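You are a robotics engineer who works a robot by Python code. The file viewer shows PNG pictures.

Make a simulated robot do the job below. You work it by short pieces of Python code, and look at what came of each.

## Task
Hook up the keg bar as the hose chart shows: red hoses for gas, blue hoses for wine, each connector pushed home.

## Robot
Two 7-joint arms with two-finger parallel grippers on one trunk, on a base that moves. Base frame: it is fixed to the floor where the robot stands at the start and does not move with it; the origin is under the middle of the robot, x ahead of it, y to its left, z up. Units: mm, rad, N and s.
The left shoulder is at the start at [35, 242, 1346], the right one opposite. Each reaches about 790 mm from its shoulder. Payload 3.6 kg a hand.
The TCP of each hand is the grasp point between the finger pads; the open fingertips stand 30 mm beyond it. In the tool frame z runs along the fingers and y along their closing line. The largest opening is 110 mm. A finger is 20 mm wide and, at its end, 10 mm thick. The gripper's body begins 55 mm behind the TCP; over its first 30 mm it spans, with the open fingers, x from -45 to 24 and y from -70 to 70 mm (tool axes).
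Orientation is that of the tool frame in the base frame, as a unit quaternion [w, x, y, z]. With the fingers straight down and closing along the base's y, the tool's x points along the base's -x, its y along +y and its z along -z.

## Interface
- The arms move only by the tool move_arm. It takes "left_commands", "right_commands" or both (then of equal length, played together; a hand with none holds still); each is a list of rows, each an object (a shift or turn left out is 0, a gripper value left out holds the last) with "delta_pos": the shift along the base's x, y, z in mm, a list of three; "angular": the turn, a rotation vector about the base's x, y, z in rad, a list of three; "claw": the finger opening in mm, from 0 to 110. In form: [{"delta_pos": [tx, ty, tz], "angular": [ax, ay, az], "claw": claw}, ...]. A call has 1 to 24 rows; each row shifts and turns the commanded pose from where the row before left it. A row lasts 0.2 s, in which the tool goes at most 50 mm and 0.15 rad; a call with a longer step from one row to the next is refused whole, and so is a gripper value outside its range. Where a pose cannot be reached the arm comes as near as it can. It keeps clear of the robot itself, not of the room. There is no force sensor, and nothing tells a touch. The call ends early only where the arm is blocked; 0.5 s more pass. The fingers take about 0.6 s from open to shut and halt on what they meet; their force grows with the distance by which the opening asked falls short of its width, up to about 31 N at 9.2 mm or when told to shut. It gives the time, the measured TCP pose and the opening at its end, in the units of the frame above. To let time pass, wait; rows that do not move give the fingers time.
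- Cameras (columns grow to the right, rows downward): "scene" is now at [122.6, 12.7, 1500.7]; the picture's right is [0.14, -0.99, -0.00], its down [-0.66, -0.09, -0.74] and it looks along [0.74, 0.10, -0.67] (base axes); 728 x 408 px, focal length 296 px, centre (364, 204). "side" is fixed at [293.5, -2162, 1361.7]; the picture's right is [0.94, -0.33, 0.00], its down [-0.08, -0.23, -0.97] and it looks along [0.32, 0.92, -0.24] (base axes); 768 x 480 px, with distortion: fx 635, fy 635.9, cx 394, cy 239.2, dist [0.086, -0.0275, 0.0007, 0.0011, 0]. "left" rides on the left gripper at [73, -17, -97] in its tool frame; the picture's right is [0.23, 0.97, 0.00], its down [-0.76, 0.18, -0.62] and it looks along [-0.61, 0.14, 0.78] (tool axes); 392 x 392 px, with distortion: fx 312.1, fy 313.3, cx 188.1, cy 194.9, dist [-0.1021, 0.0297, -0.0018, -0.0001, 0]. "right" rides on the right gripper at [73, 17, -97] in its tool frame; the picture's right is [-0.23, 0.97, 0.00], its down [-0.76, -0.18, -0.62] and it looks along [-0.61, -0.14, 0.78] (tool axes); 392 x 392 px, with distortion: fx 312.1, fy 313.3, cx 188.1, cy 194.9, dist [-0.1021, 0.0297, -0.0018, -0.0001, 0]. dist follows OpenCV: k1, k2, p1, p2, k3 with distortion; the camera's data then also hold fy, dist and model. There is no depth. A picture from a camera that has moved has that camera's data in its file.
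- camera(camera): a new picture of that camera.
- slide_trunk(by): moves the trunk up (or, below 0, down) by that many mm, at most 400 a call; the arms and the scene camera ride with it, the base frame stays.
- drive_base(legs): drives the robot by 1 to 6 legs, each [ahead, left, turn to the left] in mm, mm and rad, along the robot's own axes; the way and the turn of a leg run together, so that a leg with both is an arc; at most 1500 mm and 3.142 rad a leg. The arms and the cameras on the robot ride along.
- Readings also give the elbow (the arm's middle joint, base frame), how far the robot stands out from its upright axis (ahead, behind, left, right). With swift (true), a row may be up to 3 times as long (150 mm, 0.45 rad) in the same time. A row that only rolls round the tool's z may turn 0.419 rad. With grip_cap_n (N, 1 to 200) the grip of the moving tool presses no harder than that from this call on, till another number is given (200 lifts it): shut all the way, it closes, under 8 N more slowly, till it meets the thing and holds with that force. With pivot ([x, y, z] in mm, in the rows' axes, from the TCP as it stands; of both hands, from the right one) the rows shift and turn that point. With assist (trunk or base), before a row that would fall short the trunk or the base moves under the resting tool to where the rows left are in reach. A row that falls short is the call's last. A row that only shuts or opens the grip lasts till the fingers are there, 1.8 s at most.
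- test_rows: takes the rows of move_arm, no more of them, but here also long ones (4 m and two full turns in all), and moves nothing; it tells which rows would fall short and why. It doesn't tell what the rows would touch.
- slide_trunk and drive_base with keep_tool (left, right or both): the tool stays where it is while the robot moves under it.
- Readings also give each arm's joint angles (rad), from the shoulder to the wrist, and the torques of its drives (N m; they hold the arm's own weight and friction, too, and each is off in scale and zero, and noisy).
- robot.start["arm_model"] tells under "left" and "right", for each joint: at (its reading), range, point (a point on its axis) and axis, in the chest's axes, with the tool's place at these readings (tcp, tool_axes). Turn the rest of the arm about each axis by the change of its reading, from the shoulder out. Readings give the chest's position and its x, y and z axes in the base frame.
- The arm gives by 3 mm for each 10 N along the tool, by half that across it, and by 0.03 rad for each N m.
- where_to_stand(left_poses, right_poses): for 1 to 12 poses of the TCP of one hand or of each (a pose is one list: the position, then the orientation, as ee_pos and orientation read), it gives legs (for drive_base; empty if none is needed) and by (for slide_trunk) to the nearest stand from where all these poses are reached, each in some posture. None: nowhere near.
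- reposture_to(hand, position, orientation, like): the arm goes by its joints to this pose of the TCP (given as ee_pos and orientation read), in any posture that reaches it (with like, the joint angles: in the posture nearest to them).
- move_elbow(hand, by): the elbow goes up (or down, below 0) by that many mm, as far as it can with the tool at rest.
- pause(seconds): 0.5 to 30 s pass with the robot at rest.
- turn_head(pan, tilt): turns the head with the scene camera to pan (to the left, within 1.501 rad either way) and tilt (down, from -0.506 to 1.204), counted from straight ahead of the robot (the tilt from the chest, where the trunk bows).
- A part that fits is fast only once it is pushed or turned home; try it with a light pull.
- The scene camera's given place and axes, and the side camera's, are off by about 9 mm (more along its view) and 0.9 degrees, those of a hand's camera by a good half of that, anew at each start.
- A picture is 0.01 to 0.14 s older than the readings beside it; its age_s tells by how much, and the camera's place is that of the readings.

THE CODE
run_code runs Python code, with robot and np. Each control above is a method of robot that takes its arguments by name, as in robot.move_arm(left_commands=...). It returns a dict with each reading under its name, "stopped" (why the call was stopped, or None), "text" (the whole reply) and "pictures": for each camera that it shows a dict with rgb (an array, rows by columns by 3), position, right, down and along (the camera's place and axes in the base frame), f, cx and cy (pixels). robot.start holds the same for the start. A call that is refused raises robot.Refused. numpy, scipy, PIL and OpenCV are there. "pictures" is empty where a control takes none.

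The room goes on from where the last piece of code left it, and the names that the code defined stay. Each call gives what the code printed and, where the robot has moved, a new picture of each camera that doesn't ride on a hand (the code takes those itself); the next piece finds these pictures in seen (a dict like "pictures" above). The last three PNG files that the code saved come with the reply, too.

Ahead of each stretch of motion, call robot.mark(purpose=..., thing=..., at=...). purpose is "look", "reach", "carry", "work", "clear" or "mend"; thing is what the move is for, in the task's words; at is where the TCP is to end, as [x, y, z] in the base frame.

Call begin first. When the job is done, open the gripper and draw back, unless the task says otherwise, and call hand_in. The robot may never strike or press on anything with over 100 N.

Request:
begin()

```text
The code runs in /workdir/runs/start0.
time: 0.0
left_ee_pos: [365.0, 189.7, 952.6]
left_orientation: [0.0, 0.0, 1.0, 0.0]
left_gripper_width: 110.1
left_joint angles: [0.145, -0.082, -0.106, 1.932, 1.152, -2.791, 1.307]
left_joint torques: [6.15, -3.37, 0.36, 5.36, 0.18, 0.21, 0.09]
left_elbow: [96.7, 211.2, 1038.9]
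right_ee_pos: [363.6, -190.3, 852.8]
right_orientation: [0.0, 0.0, 1.0, 0.0]
right_gripper_width: 110.1
right_joint angles: [0.812, 0.668, -1.491, 1.649, 1.306, -1.449, 1.496]
right_joint torques: [10.78, 2.73, 5.26, 3.58, -0.11, 0.05, -0.08]
right_elbow: [219.3, -410.1, 1158.8]
trunk travel left (down, up): [-460.0, 303.0]
robot x, y, heading: [1.6, 4.6, 0.001]
stands out: [420.0, 275.0, 299.0, 480.0]
chest position: [15.3, -0.6, 1345.6]
chest axes: [[0.9991, 0.0, -0.0429], [0.0, 1.0, 0.0001], [0.0429, -0.0001, 0.9991]]
head pan, tilt: [0.138, 0.733]
at 0 s; pictures: scene, side
```

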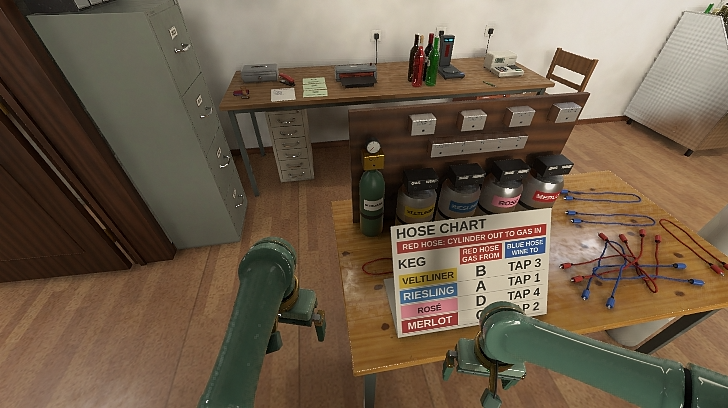

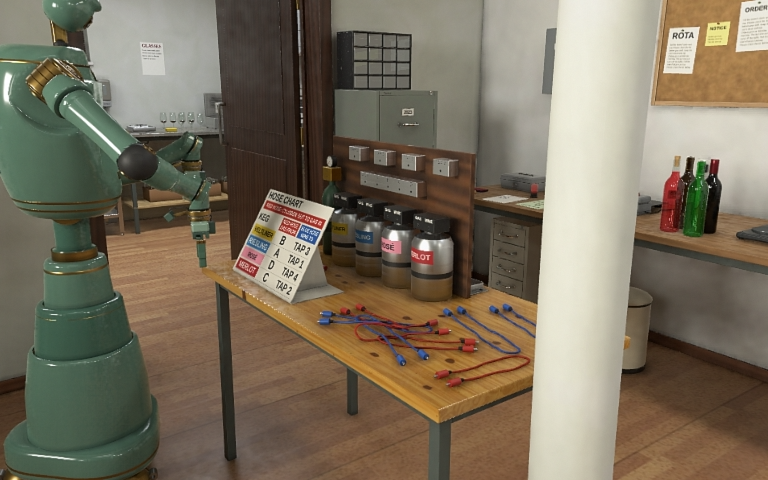

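```python
from PIL import Image
import cv2, json
print(robot.start.keys())
print(robot.start['text'] if 'text' in robot.start else '')
for k,p in robot.start['pictures'].items():
    print(k,{kk:(v if kk!='rgb' else v.shape) for kk,v in p.items()})
def save(img,name,box=None,s=3):
    im=Image.fromarray(np.asarray(img).astype(np.uint8))
    if box: im=im.crop(box)
    im=im.resize((int(im.width*s),int(im.height*s)),Image.LANCZOS); im.save(name)
P=robot.start['pictures']
save(P['scene']['rgb'],'a.png',(330,90,728,380),4)
save(P['side']['rgb'],'b.png',(200,120,560,420),4)
print(robot.start['arm_model'])
print([m for m in dir(robot) if not m.startswith('_')])
```

```text
dict_keys(['stopped', 'text', 'time', 'left_ee_pos', 'left_orientation', 'left_gripper_width', 'left_joint angles', 'left_joint torques', 'left_elbow', 'right_ee_pos', 'right_orientation', 'right_gripper_width', 'right_joint angles', 'right_joint torques', 'right_elbow', 'trunk travel left (down, up)', 'robot x, y, heading', 'stands out', 'chest position', 'chest axes', 'head pan, tilt', 'pictures', 'arm_model'])
time: 0.0
left_ee_pos: [365.0, 189.7, 952.6]
left_orientation: [0.0, 0.0, 1.0, 0.0]
left_gripper_width: 110.1
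left_joint angles: [0.145, -0.082, -0.106, 1.932, 1.152, -2.791, 1.307]
left_joint torques: [6.15, -3.37, 0.36, 5.36, 0.18, 0.21, 0.09]
left_elbow: [96.7, 211.2, 1038.9]
right_ee_pos: [363.6, -190.3, 852.8]
right_orientation: [0.0, 0.0, 1.0, 0.0]
right_gripper_width: 110.1
right_joint angles: [0.812, 0.668, -1.491, 1.649, 1.306, -1.449, 1.496]
right_joint torques: [10.78, 2.73, 5.26, 3.58, -0.11, 0.05, -0.08]
right_elbow: [219.3, -410.1, 1158.8]
trunk travel left (down, up): [-460.0, 303.0]
robot x, y, heading: [1.6, 4.6, 0.001]
stands out: [420.0, 275.0, 299.0, 480.0]
chest position: [15.3, -0.6, 1345.6]
chest axes: [[0.9991, 0.0, -0.0429], [0.0, 1.0, 0.0001], [0.0429, -0.0001, 0.9991]]
head pan, tilt: [0.138, 0.733]
scene {'position': array([ 122.6,   12.7, 1500.7]), 'right': array([ 1.375e-01, -9.905e-01, -1.000e-04]), 'down': array([-0.6628, -0.0919, -0.7431]), 'along': array([ 0.7361,  0.1022, -0.6691]), 'f': 296.2, 'cx': 364.0, 'cy': 204.0, 'age_s': 0.036, 'rgb': (408, 728, 3)}
right {'position': array([ 291.4, -173.1,  949.8]), 'right': array([ 0.2276,  0.9738, -0.0014]), 'down': array([ 0.7619, -0.1772,  0.623 ]), 'along': array([ 0.6064, -0.1429, -0.7822]), 'f': 312.1, 'cx': 188.1, 'cy': 194.9, 'fy': 313.3, 'dist': array([-1.021e-01,  2.970e-02, -1.800e-03, -1.000e-04,  0.000e+00]), 'model': 'radial', 'age_s': 0.036, 'rgb': (392, 392, 3)}
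left {'position': array([ 293. ,  171.1, 1051.2]), 'right': array([-2.284e-01,  9.736e-01, -2.000e-04]), 'down': array([0.7613, 0.1787, 0.6231]), 'along': array([ 0.6067,  0.1422, -0.7821]), 'f': 312.1, 'cx': 188.1, 'cy': 194.9, 'fy': 313.3, 'dist': array([-1.021e-01,  2.970e-02, -1.800e-03, -1.000e-04,  0.000e+00]), 'model': 'radial', 'age_s': 0.048, 'rgb': (392, 392, 3)}
side {'position': array([  293.5, -2162. ,  1361.7]), 'right': array([ 0.9448, -0.3276,  0.    ]), 'down': array([-0.0795, -0.2294, -0.9701]), 'along': array([ 0.3178,  0.9166, -0.2427]), 'f': 635.0, 'cx': 394.0, 'cy': 239.2, 'fy': 635.9, 'dist': array([ 0.086 , -0.0275,  0.0007,  0.0011,  0.    ]), 'model': 'radial', 'age_s': 0.076, 'rgb': (480, 768, 3)}
{'left': {'at': [0.14521, -0.08168, -0.10559, 1.93173, 1.15139, -2.79026, 1.30795], 'range': [[-1.15192, 2.96706], [-0.40143, 2.56563], [-2.56563, 2.56563], [0.03491, 2.51327], [-2.86234, 2.86234], [-2.86234, 2.86234], [-3.00197, 3.00197]], 'point': [[19.5, 173.8, 0.2], [19.5, 241.8, 0.2], [33.0, 234.1, -92.1], [93.3, 213.2, -303.0], [187.3, 203.5, -283.1], [357.4, 189.9, -186.9], [359.7, 189.9, -241.8]], 'axis': [[0.0, -1.0, 0.0001], [0.9894, 0.0, 0.145], [-0.1445, 0.0817, 0.9861], [-0.1161, -0.9911, 0.0651], [-0.8683, 0.0695, -0.4911], [-0.8566, -0.2249, 0.4643], [-0.0424, 0.0002, 0.9991]], 'slides': [False, False, False, False, False, False, False], 'tcp': [365.5, 189.9, -376.7], 'tool_axes': [[-0.9991, 0.0, -0.0424], [0.0, 1.0, -0.0002], [0.0424, -0.0002, -0.9991]]}, 'right': {'at': [0.81193, 0.66864, -1.49016, 1.64934, 1.30533, -1.4481, 1.4954], 'range': [[-1.15192, 2.96706], [-0.40143, 2.56563], [-2.56563, 2.56563], [0.03491, 2.51327], [-2.86234, 2.86234], [-2.86234, 2.86234], [-3.00197, 3.00197]], 'point': [[19.5, -173.6, 0.3], [19.5, -241.6, 0.3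], [72.8, -299.7, -50.3], [211.9, -412.2, -178.8], [271.8, -352.1, -225.1], [361.4, -189.9, -288.4], [363.8, -189.9, -343.3]], 'axis': [[0.0, -1.0, 0.0001], [-0.6879, 0.0, -0.7258], [0.5695, -0.6199, -0.5397], [0.6494, -0.0632, 0.7578], [0.4577, 0.8284, -0.3231], [0.8839, -0.0651, -0.4631], [0.0424, -0.0003, -0.9991]], 'slides': [False, False, False, False, False, False, False], 'tcp': [369.5, -190.0, -478.2], 'tool_axes': [[-0.9991, -0.0002, -0.0424], [-0.0002, 1.0, -0.0003], [0.0424, -0.0003, -0.9991]]}}
['Refused', 'start']
at 0 s; pictures: a.png, b.png
```

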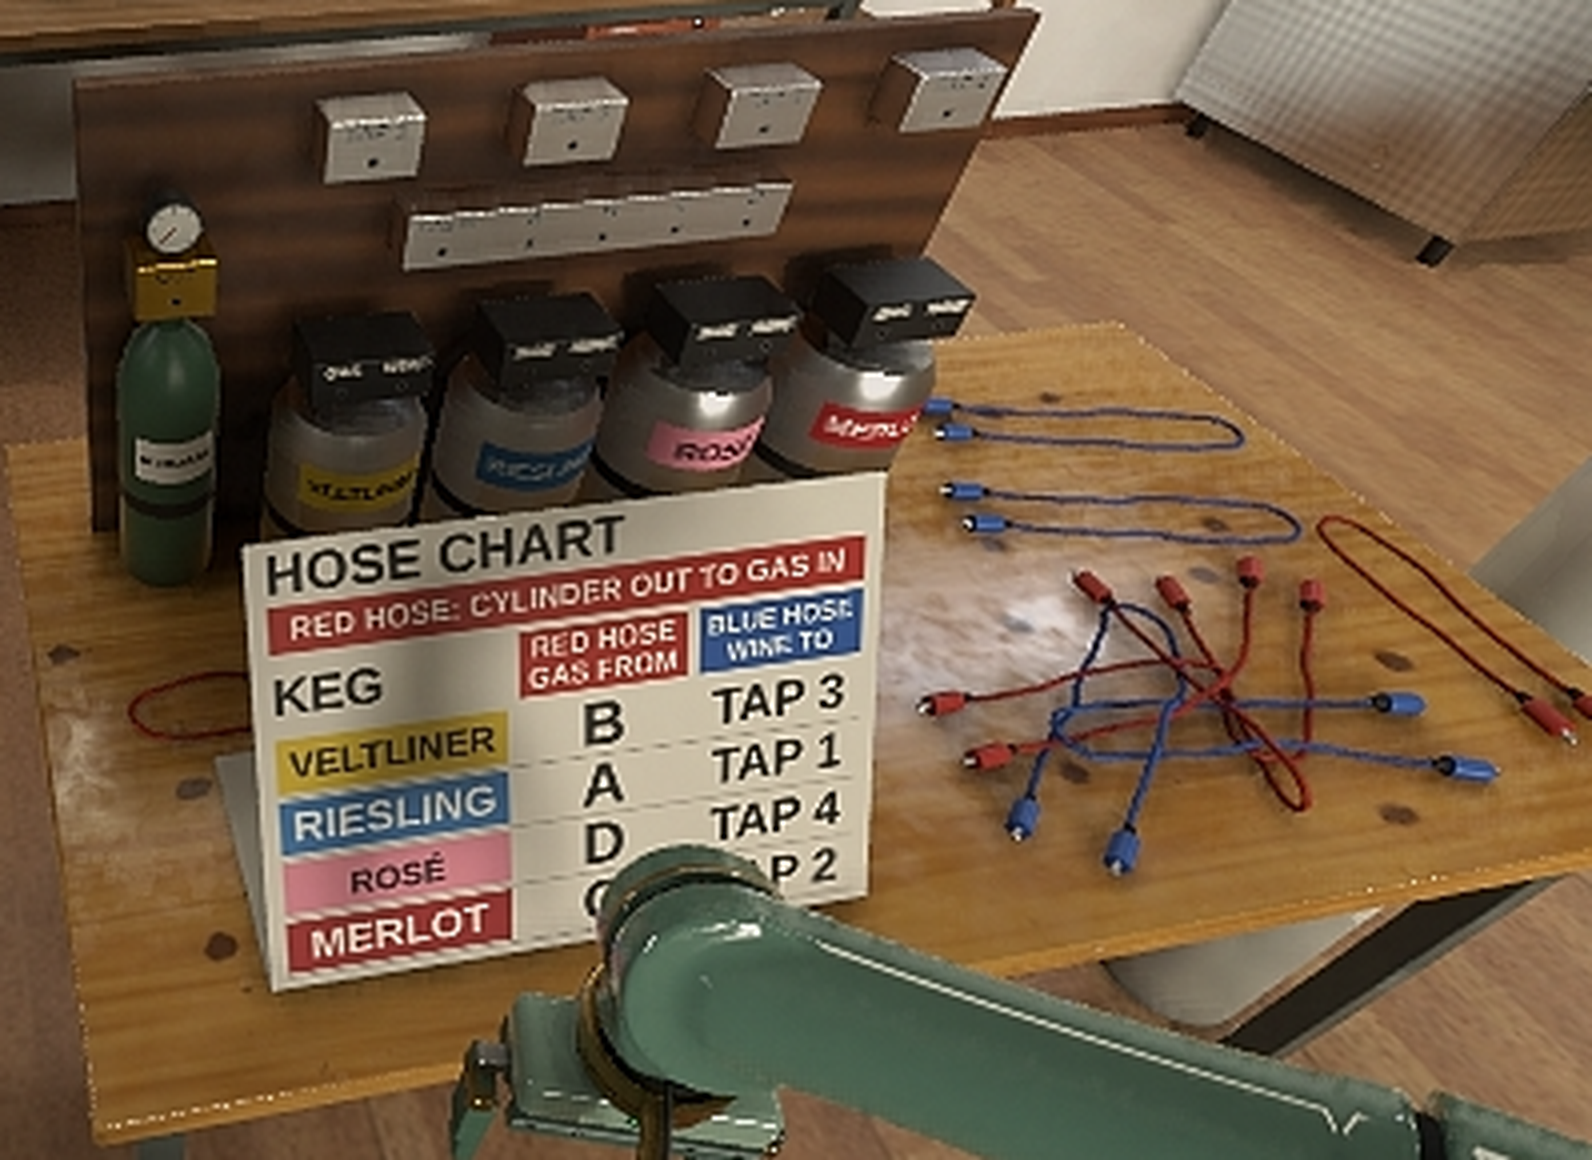

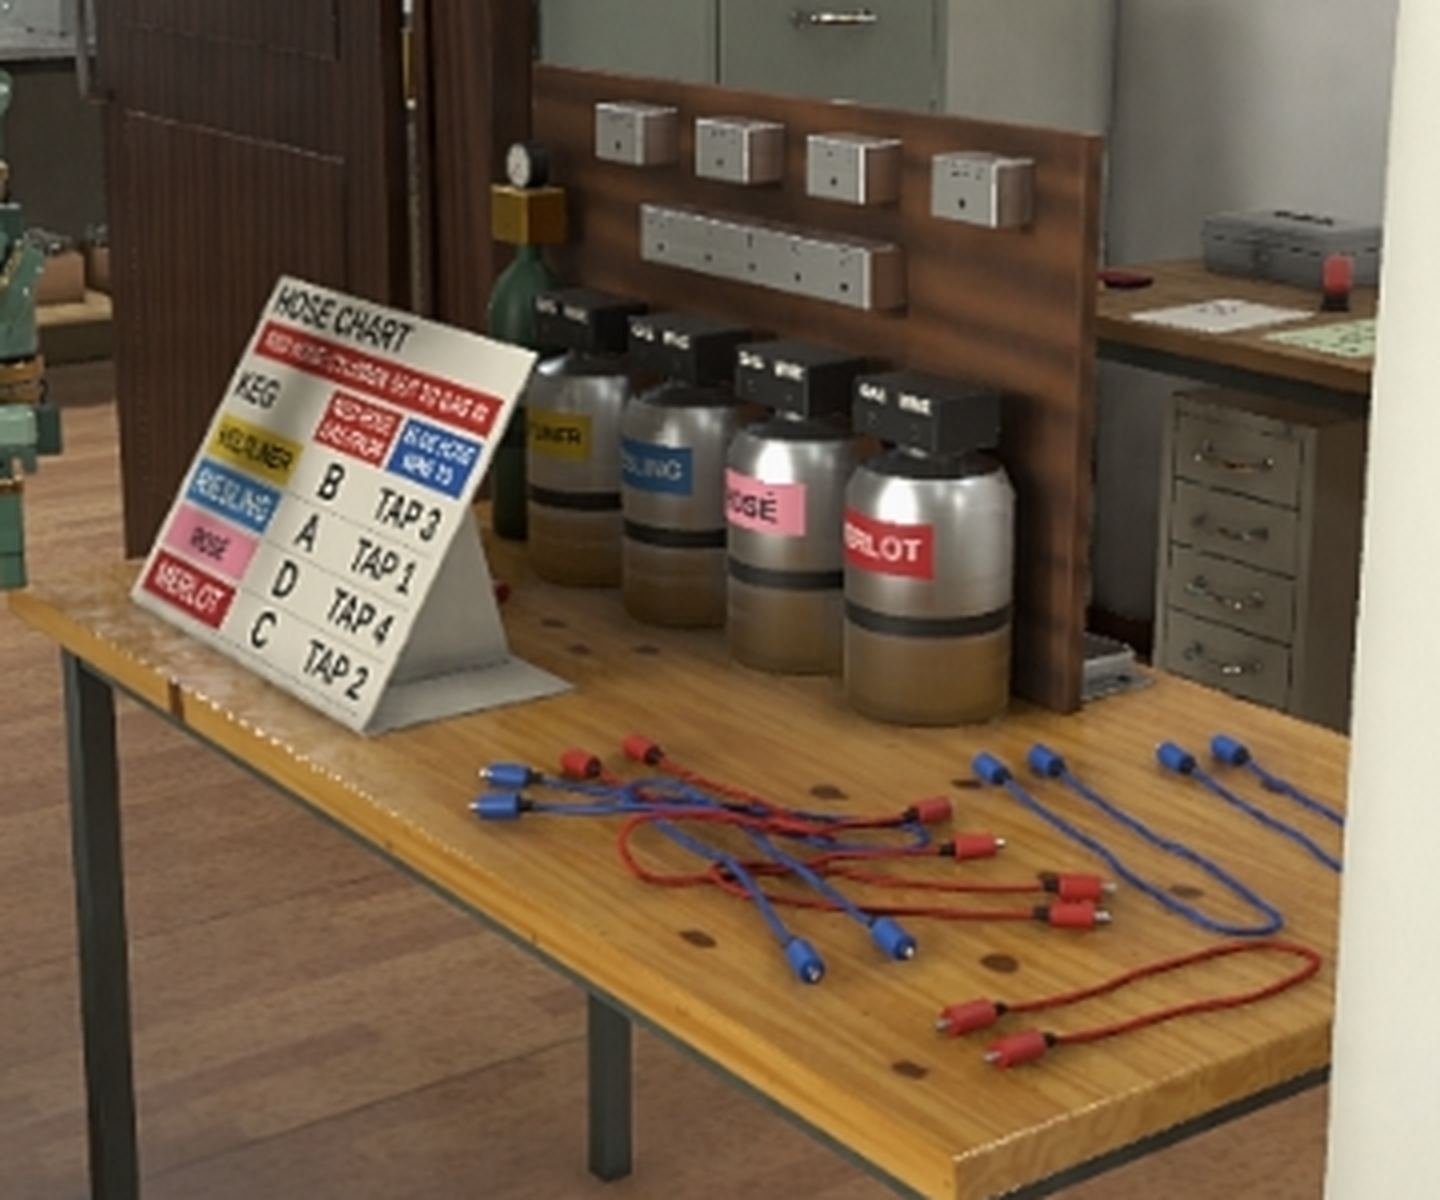

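```python
from scipy.spatial.transform import Rotation as Rot
np.set_printoptions(precision=1,suppress=True,linewidth=160)
def Kof(p): return np.array([[p['f'],0,p['cx']],[0,p.get('fy',p['f']),p['cy']],[0,0,1.]])
def Rof(p):
    R=np.array([p['right'],p['down'],p['along']],float).T
    U,_,Vt=np.linalg.svd(R); return U@Vt
def ray(p,uv):
    d=p.get('dist',None)
    d=np.zeros(5) if d is None else np.array(d,float)
    n=cv2.undistortPointsIter(np.array([[uv]],float),Kof(p),d,None,None,(3,50,1e-9))[0,0]
    v=Rof(p)@np.array([n[0],n[1],1.]); return np.array(p['position'],float),v/np.linalg.norm(v)
def proj(p,X):
    X=np.atleast_2d(np.array(X,float)); c=(X-np.array(p['position']))@Rof(p)
    d=p.get('dist',None); d=np.zeros(5) if d is None else np.array(d,float)
    uv,_=cv2.projectPoints(c,np.zeros(3),np.zeros(3),Kof(p),d); return uv[:,0].squeeze()
def onz(p,uv,z):
    o,v=ray(p,uv); return o+v*(z-o[2])/v[2]
def onplane(p,uv,x0,n):
    o,v=ray(p,uv); return o+v*((np.array(x0)-o)@n)/(v@n)
def tri(*obs):
    A=np.zeros((3,3));b=np.zeros(3);rs=[]
    for p,uv in obs:
        o,v=ray(p,uv);M=np.eye(3)-np.outer(v,v);A+=M;b+=M@o;rs.append((o,M))
    X=np.linalg.solve(A,b); return X,np.array([np.linalg.norm(M@(X-o)) for o,M in rs])
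S0=P['scene'];D0=P['side']
a=lambda x,y:(330+x/4-.5,90+y/4-.5); b=lambda x,y:(200+x/4-.5,120+y/4-.5)
for n,u,v in [('tap1',(373,161),(612,148)),('tap2',(571,145),(719,162)),('tap3',(763,129),(834,181)),('tap4',(948,113),(962,203)),
 ('m1',(442,251),(665,246)),('m5',(746,222),(843,286)),('boardTL',(77,82),(533,65)),('boardTR',(1038,12),(1085,137)),
 ('chartTL',(245,546),(283,277)),('chartTR',(885,474),(537,353)),('chartBL',(275,990),(132,598)),('chartBR',(866,895),(362,733)),
 ('blue near1',(1022,817),(508,775)),('blue near2',(1122,850),(497,806)),('red r',(1547,716),(968,1016)),('tableFL',(95,1135),(5,600))]:
    print(n,*tri((S0,a(*u)),(D0,b(*v))))
save(P['right']['rgb'],'a.png',None,2.5);save(P['left']['rgb'],'b.png',None,2.5)
```

```text
tap1 [ 876.9  -45.1 1107.4] [1.3 1.3]
tap2 [ 927.4 -184.3 1106.8] [1.7 1.7]
tap3 [ 974.8 -325.9 1106. ] [2.4 2.4]
tap4 [1021.1 -468.3 1105.5] [2.3 2.3]
m1 [ 903.6 -106.8 1027.9] [1.7 1.7]
m5 [ 977.7 -340.3 1027.4] [1.3 1.3]
boardTL [ 857.6  155.4 1161.3] [0.3 0.3]
boardTR [1087.2 -531.8 1157.8] [1.6 1.6]
chartTL [ 601.8   16.8 1001.1] [2.3 2.3]
chartTR [ 725.7 -375.   998.2] [0.7 0.7]
chartBL [460.2 -28.  742.6] [5.4 5.4]
chartBR [ 582.5 -421.9  740.2] [3.8 3.8]
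blue near1 [ 659.2 -549.   743.3] [2.9 2.9]
blue near2 [ 639.2 -605.9  744.9] [3.7 3.7]
red r [ 811.2 -987.7  741.1] [1.3 1.3]
tableFL [364.6  72.9 722.5] [8.3 8.3]
at 0 s; pictures: a.png, b.png
```

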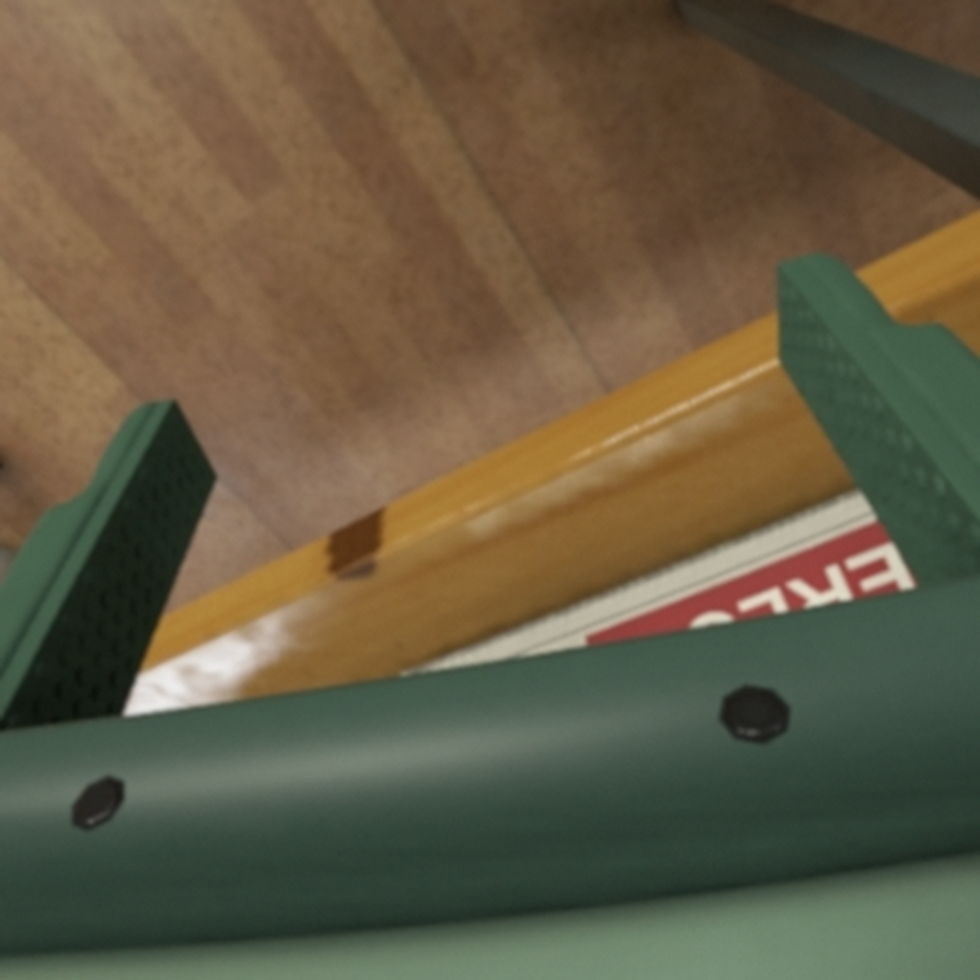

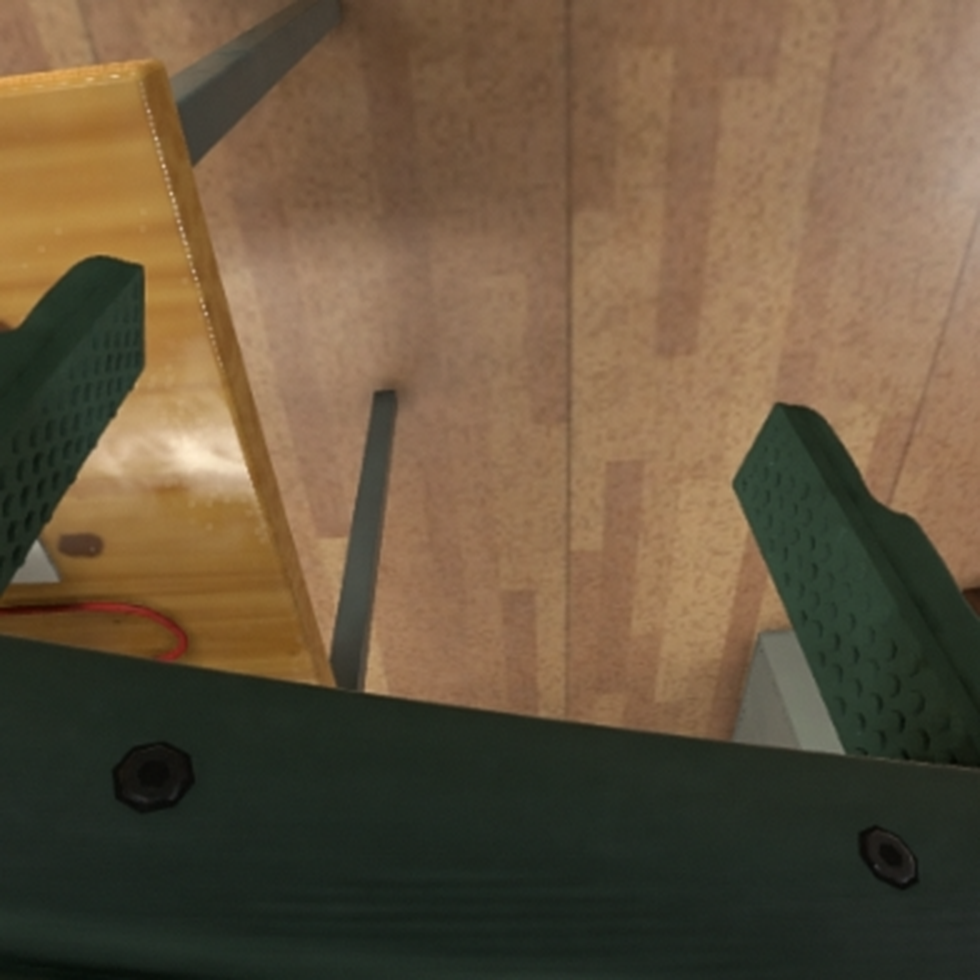

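```python
PHI=np.radians(18.3)
def setframe(phi):
    global PHI,U,V,Z,RT
    PHI=phi;U=np.array([np.cos(phi),np.sin(phi),0]);V=np.array([-np.sin(phi),np.cos(phi),0]);Z=np.array([0,0,1.]);RT=np.array([U,V,Z]).T
setframe(PHI)
toT=lambda X:np.array(X,float)@RT
toB=lambda T:np.array(T,float)@RT.T
def ortho(p,z,ur=(330,1100),vr=(0,-1400),s=1.0):
    us=np.arange(ur[1],ur[0],-1/s);vs=np.arange(vr[0],vr[1],-1/s)
    UU,VV=np.meshgrid(us,vs,indexing='ij');X=toB(np.stack([UU,VV,np.full_like(UU,z)],-1).reshape(-1,3))
    uv=proj(p,X).reshape(len(us),len(vs),2).astype(np.float32)
    im=cv2.remap(np.ascontiguousarray(p['rgb']),uv[...,0],uv[...,1],cv2.INTER_CUBIC)
    st=100 if s<2 else 50
    for u in range(int(np.ceil(ur[0]/st))*st,ur[1],st):
        y=int((ur[1]-u)*s);cv2.line(im,(0,y),(12,y),(255,255,255),1);cv2.putText(im,str(u),(14,y+4),0,.45,(255,255,255),1)
    for v in range(int(np.ceil(vr[1]/st))*st,vr[0],st):
        x=int((vr[0]-v)*s);cv2.line(im,(x,0),(x,12),(255,255,255),1);cv2.putText(im,str(v),(x-18,26),0,.45,(255,255,255),1)
    return im
Image.fromarray(ortho(S0,738)).save('a.png');Image.fromarray(ortho(D0,738)).save('b.png')
for n,u,v in [('keg4 coupler TFL',(868,304),(853,375)),('keg4 TFR',(974,296),(935,393)),('keg4 gas',(888,334),(872,420)),('keg1 TFL',(312,362),(535,293)),('cyl out',(175,301),(506,222)),('stand',(216,757),(0,0))]:
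    X,e=tri((S0,a(*u)),(D0,b(*v)));print(n,toT(X),e)
print(toT(onz(D0,b(503,592),745)),toT(onz(D0,b(575,688),735)),toT(onz(S0,a(216,757),735)))
AM=robot.start['arm_model']
def fk(h,q,full=False):
    m=AM[h];R=np.eye(3);t=np.zeros(3);pts=[];ax=[]
    for i in range(7):
        p=np.array(m['point'][i]);w=np.array(m['axis'][i]);w=w/np.linalg.norm(w)
        pts.append(R@p+t);ax.append(R@w)
        Ri=Rot.from_rotvec(w*(q[i]-m['at'][i])).as_matrix()
        t=R@(p-Ri@p)+t;R=R@Ri
    pos=R@np.array(m['tcp'])+t;Ro=R@np.array(m['tool_axes']).T
    return (pos,Ro,np.array(pts),np.array(ax)) if full else (pos,Ro)
for h in AM:
    p,R,pts,ax=fk(h,np.zeros(7),True);print(h,p,R,pts,np.round(ax,2).tolist(),sep='\n')
```

```text
keg4 coupler TFL [ 763.3 -715.2  979.3] [0.5 0.5]
keg4 TFR [ 762.3 -806.9  979.2] [3.1 3.1]
keg4 gas [ 759.  -742.8  950.7] [0.7 0.7]
keg1 TFL [ 766.  -272.1  980.4] [1.1 1.1]
cyl out [ 795.3 -176.7 1027.5] [0.7 0.7]
stand [ 345.8  -95.9 1214.7] [35.5 35.5]
[ 672.1 -359.4  745. ] [ 598.8 -583.8  735. ] [ 614.6 -176.9  735. ]
left
[  19.9  241.7 -789.7]
[[-1.  0.  0.]
 [ 0.  1. -0.]
 [-0. -0. -1.]]
[[  19.5  173.8    0.2]
 [  19.5  241.8    0.2]
 [  19.5  241.7  -93.4]
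 [  48.8  241.7 -311.8]
 [  19.7  241.7 -403.9]
 [  19.8  241.7 -599.8]
 [  19.8  241.7 -654.7]]
[[0.0, -1.0, 0.0], [1.0, -0.0, 0.0], [-0.0, 0.0, 1.0], [-0.0, -1.0, 0.0], [-0.0, 0.0, 1.0], [-0.0, -0.87, 0.5], [-0.0, 0.0, 1.0]]
right
[  19.7 -241.9 -789.6]
[[-1.  0.  0.]
 [ 0.  1. -0.]
 [-0.  0. -1.]]
[[  19.5 -173.6    0.3]
 [  19.5 -241.6    0.3]
 [  19.5 -241.6  -93.4]
 [  48.7 -241.7 -311.7]
 [  19.6 -241.7 -403.9]
 [  19.6 -241.7 -599.7]
 [  19.7 -241.8 -654.6]]
[[0.0, -1.0, 0.0], [-1.0, 0.0, -0.0], [0.0, -0.0, -1.0], [-0.0, -1.0, 0.0], [0.0, -0.0, -1.0], [0.0, -0.87, -0.5], [0.0, -0.0, -1.0]]
at 0 s; pictures: a.png, b.png
```

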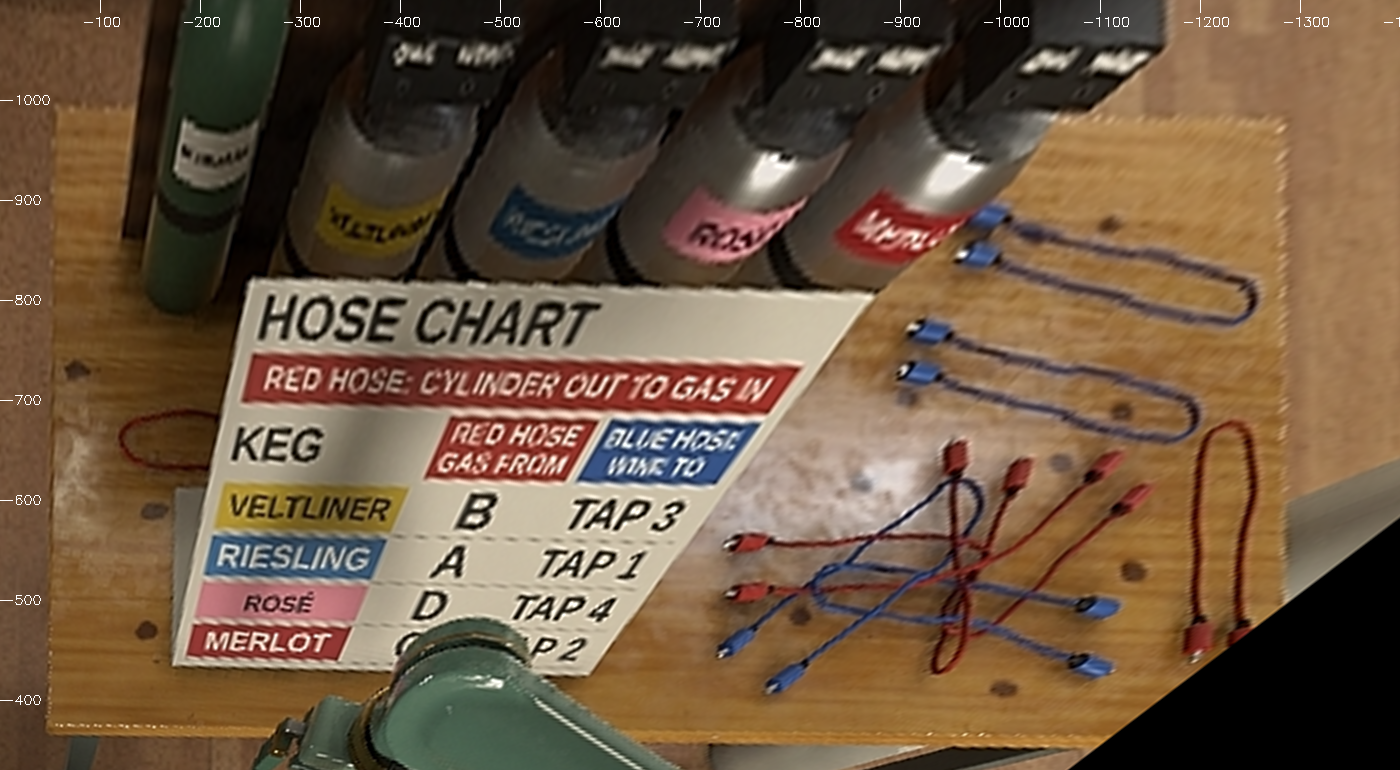

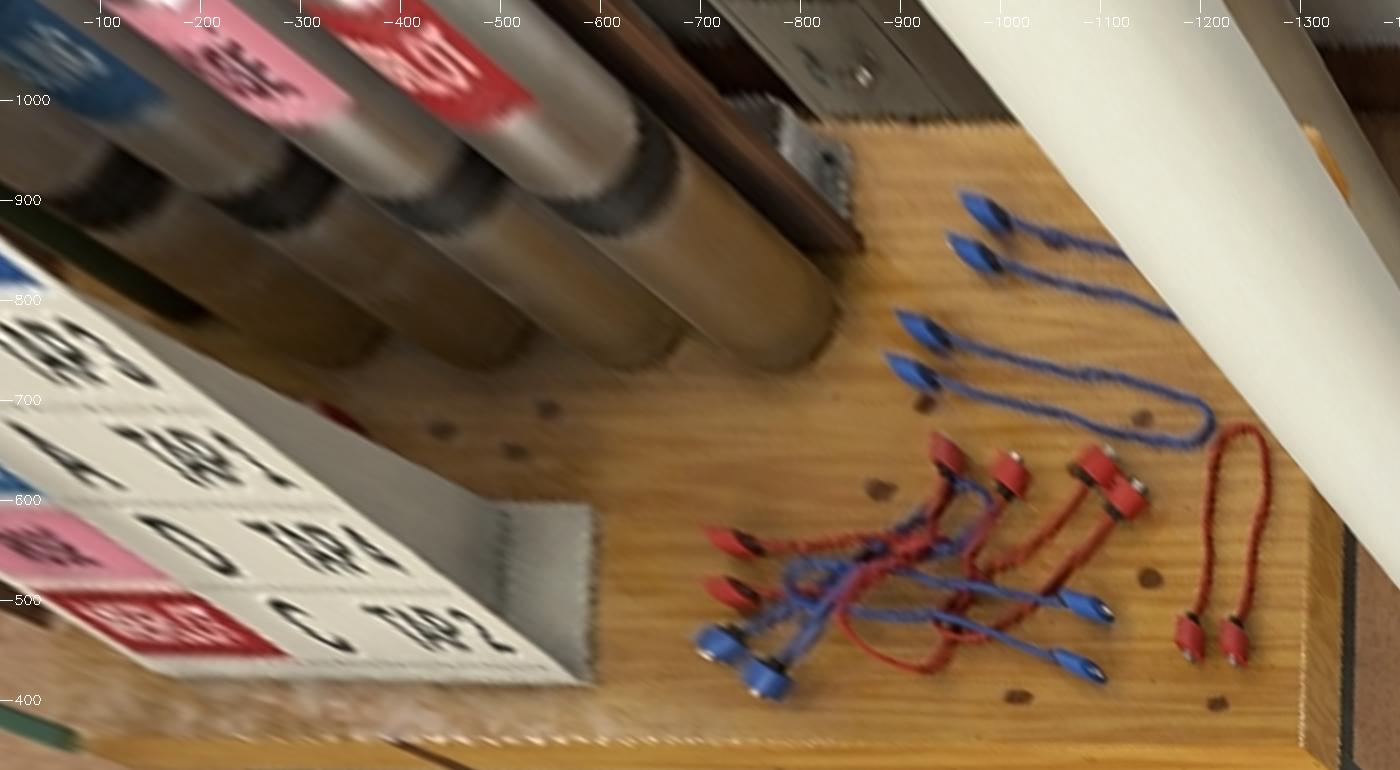

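```python
# pillar
for uv in [(531,470),(613,470),(553,20),(660,20)]:
    o,v=ray(D0,uv);print(toT(o),np.round(toT(v),3).tolist(),np.degrees(np.arctan2(toT(v)[0],toT(v)[1])))
save(S0['rgb'],'a.png',(560,180,728,408),5)
save(D0['rgb'],'b.png',(0,0,300,480),3)
for uv in [(600,335),(610,343),(630,346),(645,340)]: print(toT(onz(S0,uv,0)))
for uv in [(728,232),(699,255)]:
    o,v=ray(S0,uv);print(toT(o),np.degrees(np.arctan2(toT(v)[0],-toT(v)[1])))
print(toT(onz(D0,(443,421),735)),toT(onz(D0,(205,268),735)))
r=robot.where_to_stand(left_poses=[[*toB([660,-320,765]),0,0,1,0]]);print(r['text'])
```

```text
[ -400.2 -2144.8  1361.7] [0.651, 0.529, -0.544] 50.941779181773455
[ -400.2 -2144.8  1361.7] [0.723, 0.446, -0.528] 58.33816306306084
[ -400.2 -2144.8  1361.7] [0.77, 0.633, 0.08] 50.61044188634154
[ -400.2 -2144.8  1361.7] [0.852, 0.518, 0.075] 58.687034569765395
[  565.6 -1326.2     0. ]
[  521.7 -1344.8    -0. ]
[  491.1 -1430.5     0. ]
[  502.9 -1529.      0. ]
[ 120.4  -26.4 1500.7] 18.55647777363751
[ 120.4  -26.4 1500.7] 18.642321445468355
[  336.1 -1334.9   735. ] [361.6 -84.1 735. ]
legs: [[75.0, -75.0, 0.0], [0.0, 0.0, -0.262]]
by: -400.0
at 0 s; pictures: scene, side, a.png, b.png
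```

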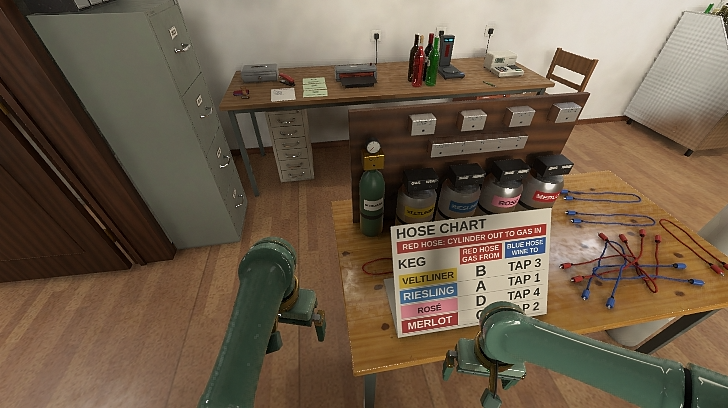

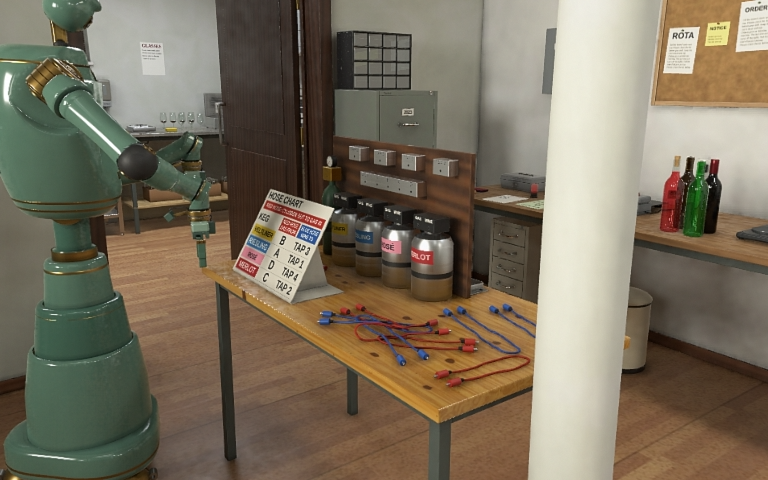

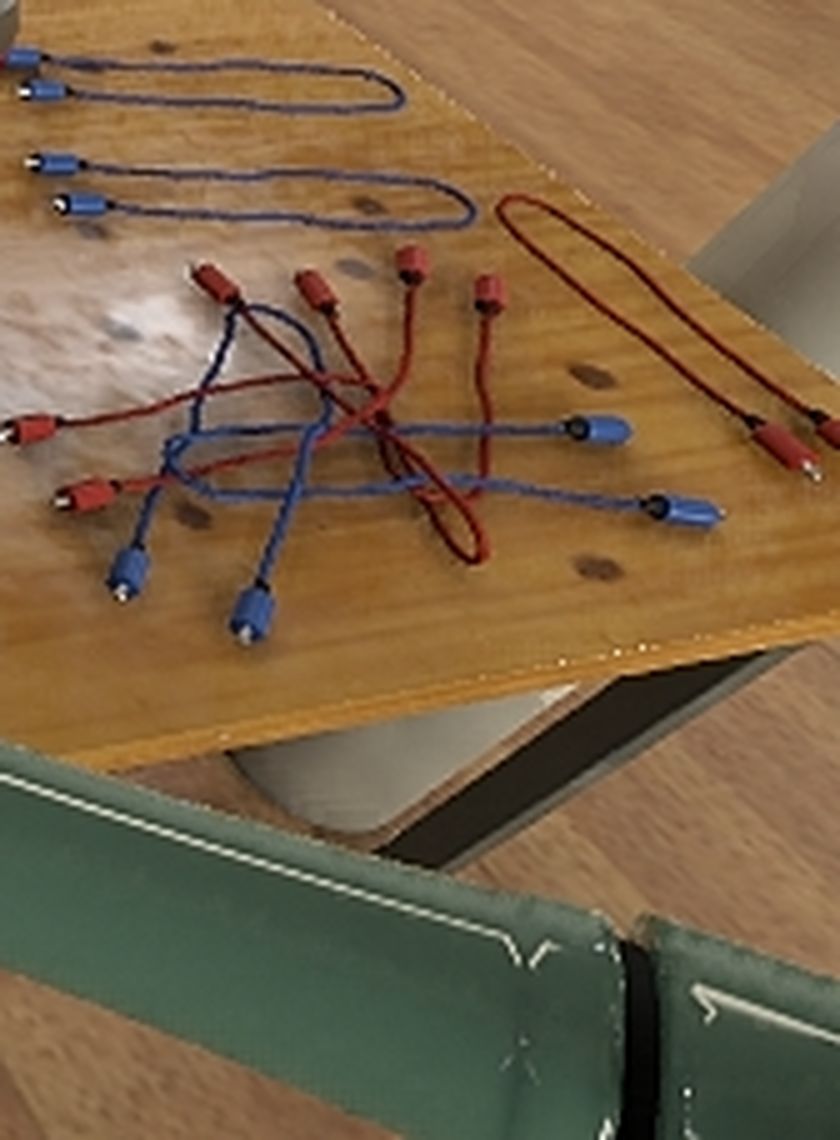

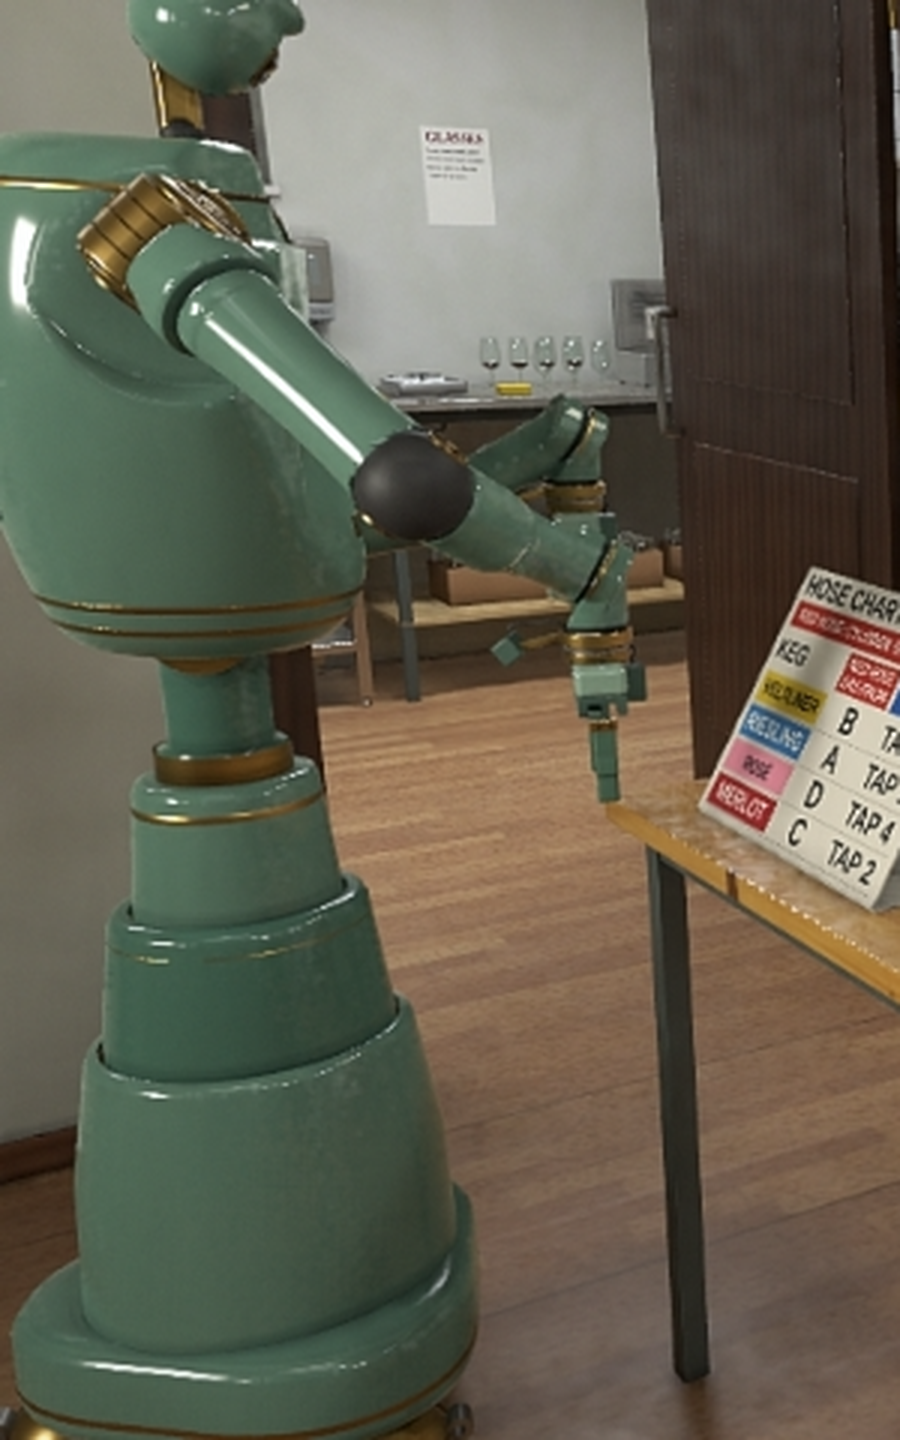

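```python
def rotv(w,a):
    K=np.array([[0,-w[2],w[1]],[w[2],0,-w[0]],[-w[1],w[0],0]]);return np.eye(3)+np.sin(a)*K+(1-np.cos(a))*K@K
# zero-pose model
ZM={}
for h in AM:
    p,R,pts,ax=fk(h,np.zeros(7),True);ZM[h]=(p,R,pts,ax/np.linalg.norm(ax,axis=1)[:,None],np.array(AM[h]['range']))
def FK(h,q):
    p0,R0,P0,A0,_=ZM[h];R=np.eye(3);t=np.zeros(3);pts=np.zeros((7,3));ax=np.zeros((7,3))
    for i in range(7):
        pts[i]=R@P0[i]+t;ax[i]=R@A0[i];Ri=rotv(A0[i],q[i]);t=R@(P0[i]-Ri@P0[i])+t;R=R@Ri
    return R@p0+t,R@R0,pts,ax
def IK(h,p,R,q0,it=60,elb=None):
    q=np.array(q0,float);lim=ZM[h][4]
    for k in range(it):
        pp,RR,pts,ax=FK(h,q)
        e=np.r_[(p-pp)/300,cv2.Rodrigues(R@RR.T)[0][:,0]]
        if np.linalg.norm(e)<1e-3: return q,True
        J=np.r_[np.cross(ax,pp-pts).T/300,ax.T]
        n=np.linalg.norm(e);e=e*min(1,.5/n)
        dq=J.T@np.linalg.solve(J@J.T+1e-3*np.eye(6),e)
        q=np.clip(q+dq,lim[:,0]+.03,lim[:,1]-.03)
    return q,False
def chest(u,v,hd,z):
    # stand in table frame -> chest pose in table frame
    Rz=rotv([0,0,1],hd);return np.array([u,v,z])+Rz@np.array([15,0,0]),Rz@rotv([0,1,0],0.043)
def toolR(psi,th,roll=0):
    # table frame; plug points along yaw psi (0 = into the board), fingers lean th from vertical toward it, camera ahead
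    d=np.array([np.cos(psi),np.sin(psi),0]);z=np.sin(th)*d-np.cos(th)*Z;x=np.cos(th)*d+np.sin(th)*Z
    return rotv(d,roll)@np.array([x,np.cross(z,x),z]).T
def sdbox(X,lo,hi):
    lo=np.array(lo,float);hi=np.array(hi,float);q=np.abs(X-(lo+hi)/2)-(hi-lo)/2
    return np.linalg.norm(np.maximum(q,0),axis=-1)+np.minimum(q.max(-1),0)
def sdcyl(X,c,r,z0,z1):
    q=np.stack([np.hypot(X[:,0]-c[0],X[:,1]-c[1])-r,np.abs(X[:,2]-(z0+z1)/2)-(z1-z0)/2],-1)
    return np.linalg.norm(np.maximum(q,0),axis=-1)+np.minimum(q.max(-1),0)
KV=[-317,-465,-613,-761];TV=[-321,-470,-619,-769];ZT=735
def world(X):
    o={}
    o['table']=sdbox(X,(365,-1295,690),(985,-47,ZT))
    e=np.array([145,0,265.]);L=np.linalg.norm(e);e/=L;n=np.array([e[2],0,-e[0]]);Y=X-np.array([427,0,735])
    o['chart']=sdbox(np.stack([Y@e,Y[:,1],Y@n],-1),(0,-588,-2),(L,-173,6))
    n2=np.array([205,0,58.]);n2/=np.linalg.norm(n2)
    o['wedge']=np.max([(X-np.array([600,0,735]))@n2,-(Y@n),X[:,1]+255,-505-X[:,1]],0)
    o['keg']=np.min([np.minimum(sdcyl(X,(800,v),68,735,925),sdbox(X,(762,v-46,930),(845,v+46,981))) for v in KV],0)
    o['board']=sdbox(X,(858,-855,735),(880,-122,1162))
    o['taps']=np.min([sdbox(X,(819,v-40,1083),(860,v+40,1142)) for v in TV]+[sdbox(X,(819,-665,1005),(860,-355,1060))],0)
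    o['cyl']=np.minimum(sdcyl(X,(825,-177),36,735,1005),sdbox(X,(795,-207,1005),(855,-147,1110)))
    o['pillar']=sdcyl(X,(535,-1475),90,0,3000)
    return o
def handpts(h,p,R):
    s=-17 if h=='left' else 17
    L=[(x,y,z,10) for x in(-35,-10,14) for y in(-60,-30,0,30,60) for z in(-65,-85)]+[(73,s,-100,20),(50,s,-118,10),(0,0,-110,38),(0,0,-140,38),(0,0,-170,40),(0,0,-200,48)]
    L=np.array(L,float);return p+L[:,:3]@R.T,L[:,3]
def armpts(h,q,C):
    p,R,pts,ax=FK(h,q);c,Rc=C;pts=pts@Rc.T+c;p=Rc@p+c;R=Rc@R
    t=np.linspace(0,1,7)[:,None];X,r=handpts(h,p,R)
    return np.r_[pts[1]+t*(pts[3]-pts[1]),pts[3]+t*(pts[5]-pts[3]),X],np.r_[np.full(7,55),np.linspace(55,42,7),r],pts
def clear(X,r):
    o=world(X);m={k:(d-r).min() for k,d in o.items()};k=min(m,key=m.get);return round(float(m[k])),k
rng=np.random.default_rng(0)
def sols(h,p,R,C,n=25):
    c,Rc=C;out=[];lim=ZM[h][4]
    if np.linalg.norm(Rc.T@(p-190*R[:,2]-c)-ZM[h][2][1])>603: return out
    for i in range(n):
        q0=np.r_[rng.uniform([0,0,-2,.5],[1.6,1.5,1,2]),rng.uniform(-2.5,2.5,3)]
        q,ok=IK(h,Rc.T@(p-c),Rc.T@R,q0,40)
        if ok:
            X,r,pts=armpts(h,q,C);out.append((clear(X[:14],r[:14]),q,pts[3]))
    return sorted(out,key=lambda s:-s[0][0])
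import time;t0=time.time()
th=np.radians(45)
for pu in (685,635):
  p=np.array([pu,-318,765.]);R=toolR(-np.pi/2,th);print(pu,'hand',clear(*handpts('left',p,R)))
  for st in [(200,-300,0,1250),(200,-150,0,1200),(200,-150,-.5,1250),(200,-100,-.6,1300),(200,0,-.6,1250),(220,-250,-.7,1300),(220,-350,-.7,1300)]:
    s=sols('left',p,R,chest(*st),12)
    print(st,len(s),[(x[0],np.round(x[1],2).tolist()) for x in s[:1]])
print(time.time()-t0)
```

```text
685 hand (-13, 'keg')
(200, -300, 0, 1250) 8 [((8, 'chart'), [0.89, 0.11, -1.37, 0.69, -1.47, 0.92, -1.73])]
(200, -150, 0, 1200) 0 []
(200, -150, -0.5, 1250) 8 [((60, 'chart'), [1.15, 0.41, -2.06, 1.13, 2.83, -0.14, 1.65])]
(200, -100, -0.6, 1300) 8 [((50, 'chart'), [1.03, 0.27, -2.09, 0.79, -2.83, -0.24, 1.17])]
(200, 0, -0.6, 1250) 10 [((51, 'chart'), [0.94, 0.01, -1.4, 0.46, -1.33, 0.51, -1.25])]
(220, -250, -0.7, 1300) 9 [((62, 'cyl'), [0.73, 0.88, -1.7, 1.39, -2.7, -0.09, 0.55])]
(220, -350, -0.7, 1300) 11 [((60, 'cyl'), [1.1, 0.92, -2.47, 1.44, -1.62, -0.59, -0.02])]
635 hand (-15, 'wedge')
(200, -300, 0, 1250) 7 [((9, 'chart'), [0.85, 0.28, -1.49, 1.07, -1.54, 0.74, -1.43])]
(200, -150, 0, 1200) 4 [((23, 'chart'), [1.09, -0.11, -1.84, 0.85, -1.25, 0.56, -1.18])]
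(200, -150, -0.5, 1250) 9 [((36, 'wedge'), [1.11, 0.46, -2.01, 1.33, 0.7, -0.09, -2.58])]
(200, -100, -0.6, 1300) 8 [((35, 'chart'), [0.65, 0.36, -1.27, 1.04, -1.93, 0.39, -0.74])]
(200, 0, -0.6, 1250) 7 [((36, 'wedge'), [0.88, 0.14, -1.44, 0.83, -1.89, 0.41, -0.59])]
(220, -250, -0.7, 1300) 10 [((36, 'wedge'), [0.5, 0.89, -1.45, 1.53, -2.83, 0.08, 0.45])]
(220, -350, -0.7, 1300) 10 [((28, 'chart'), [1.1, 0.9, -2.54, 1.59, 1.49, 0.66, 2.48])]
1.1427943706512451
at 0 s; pictures: none, as the robot has not moved
```

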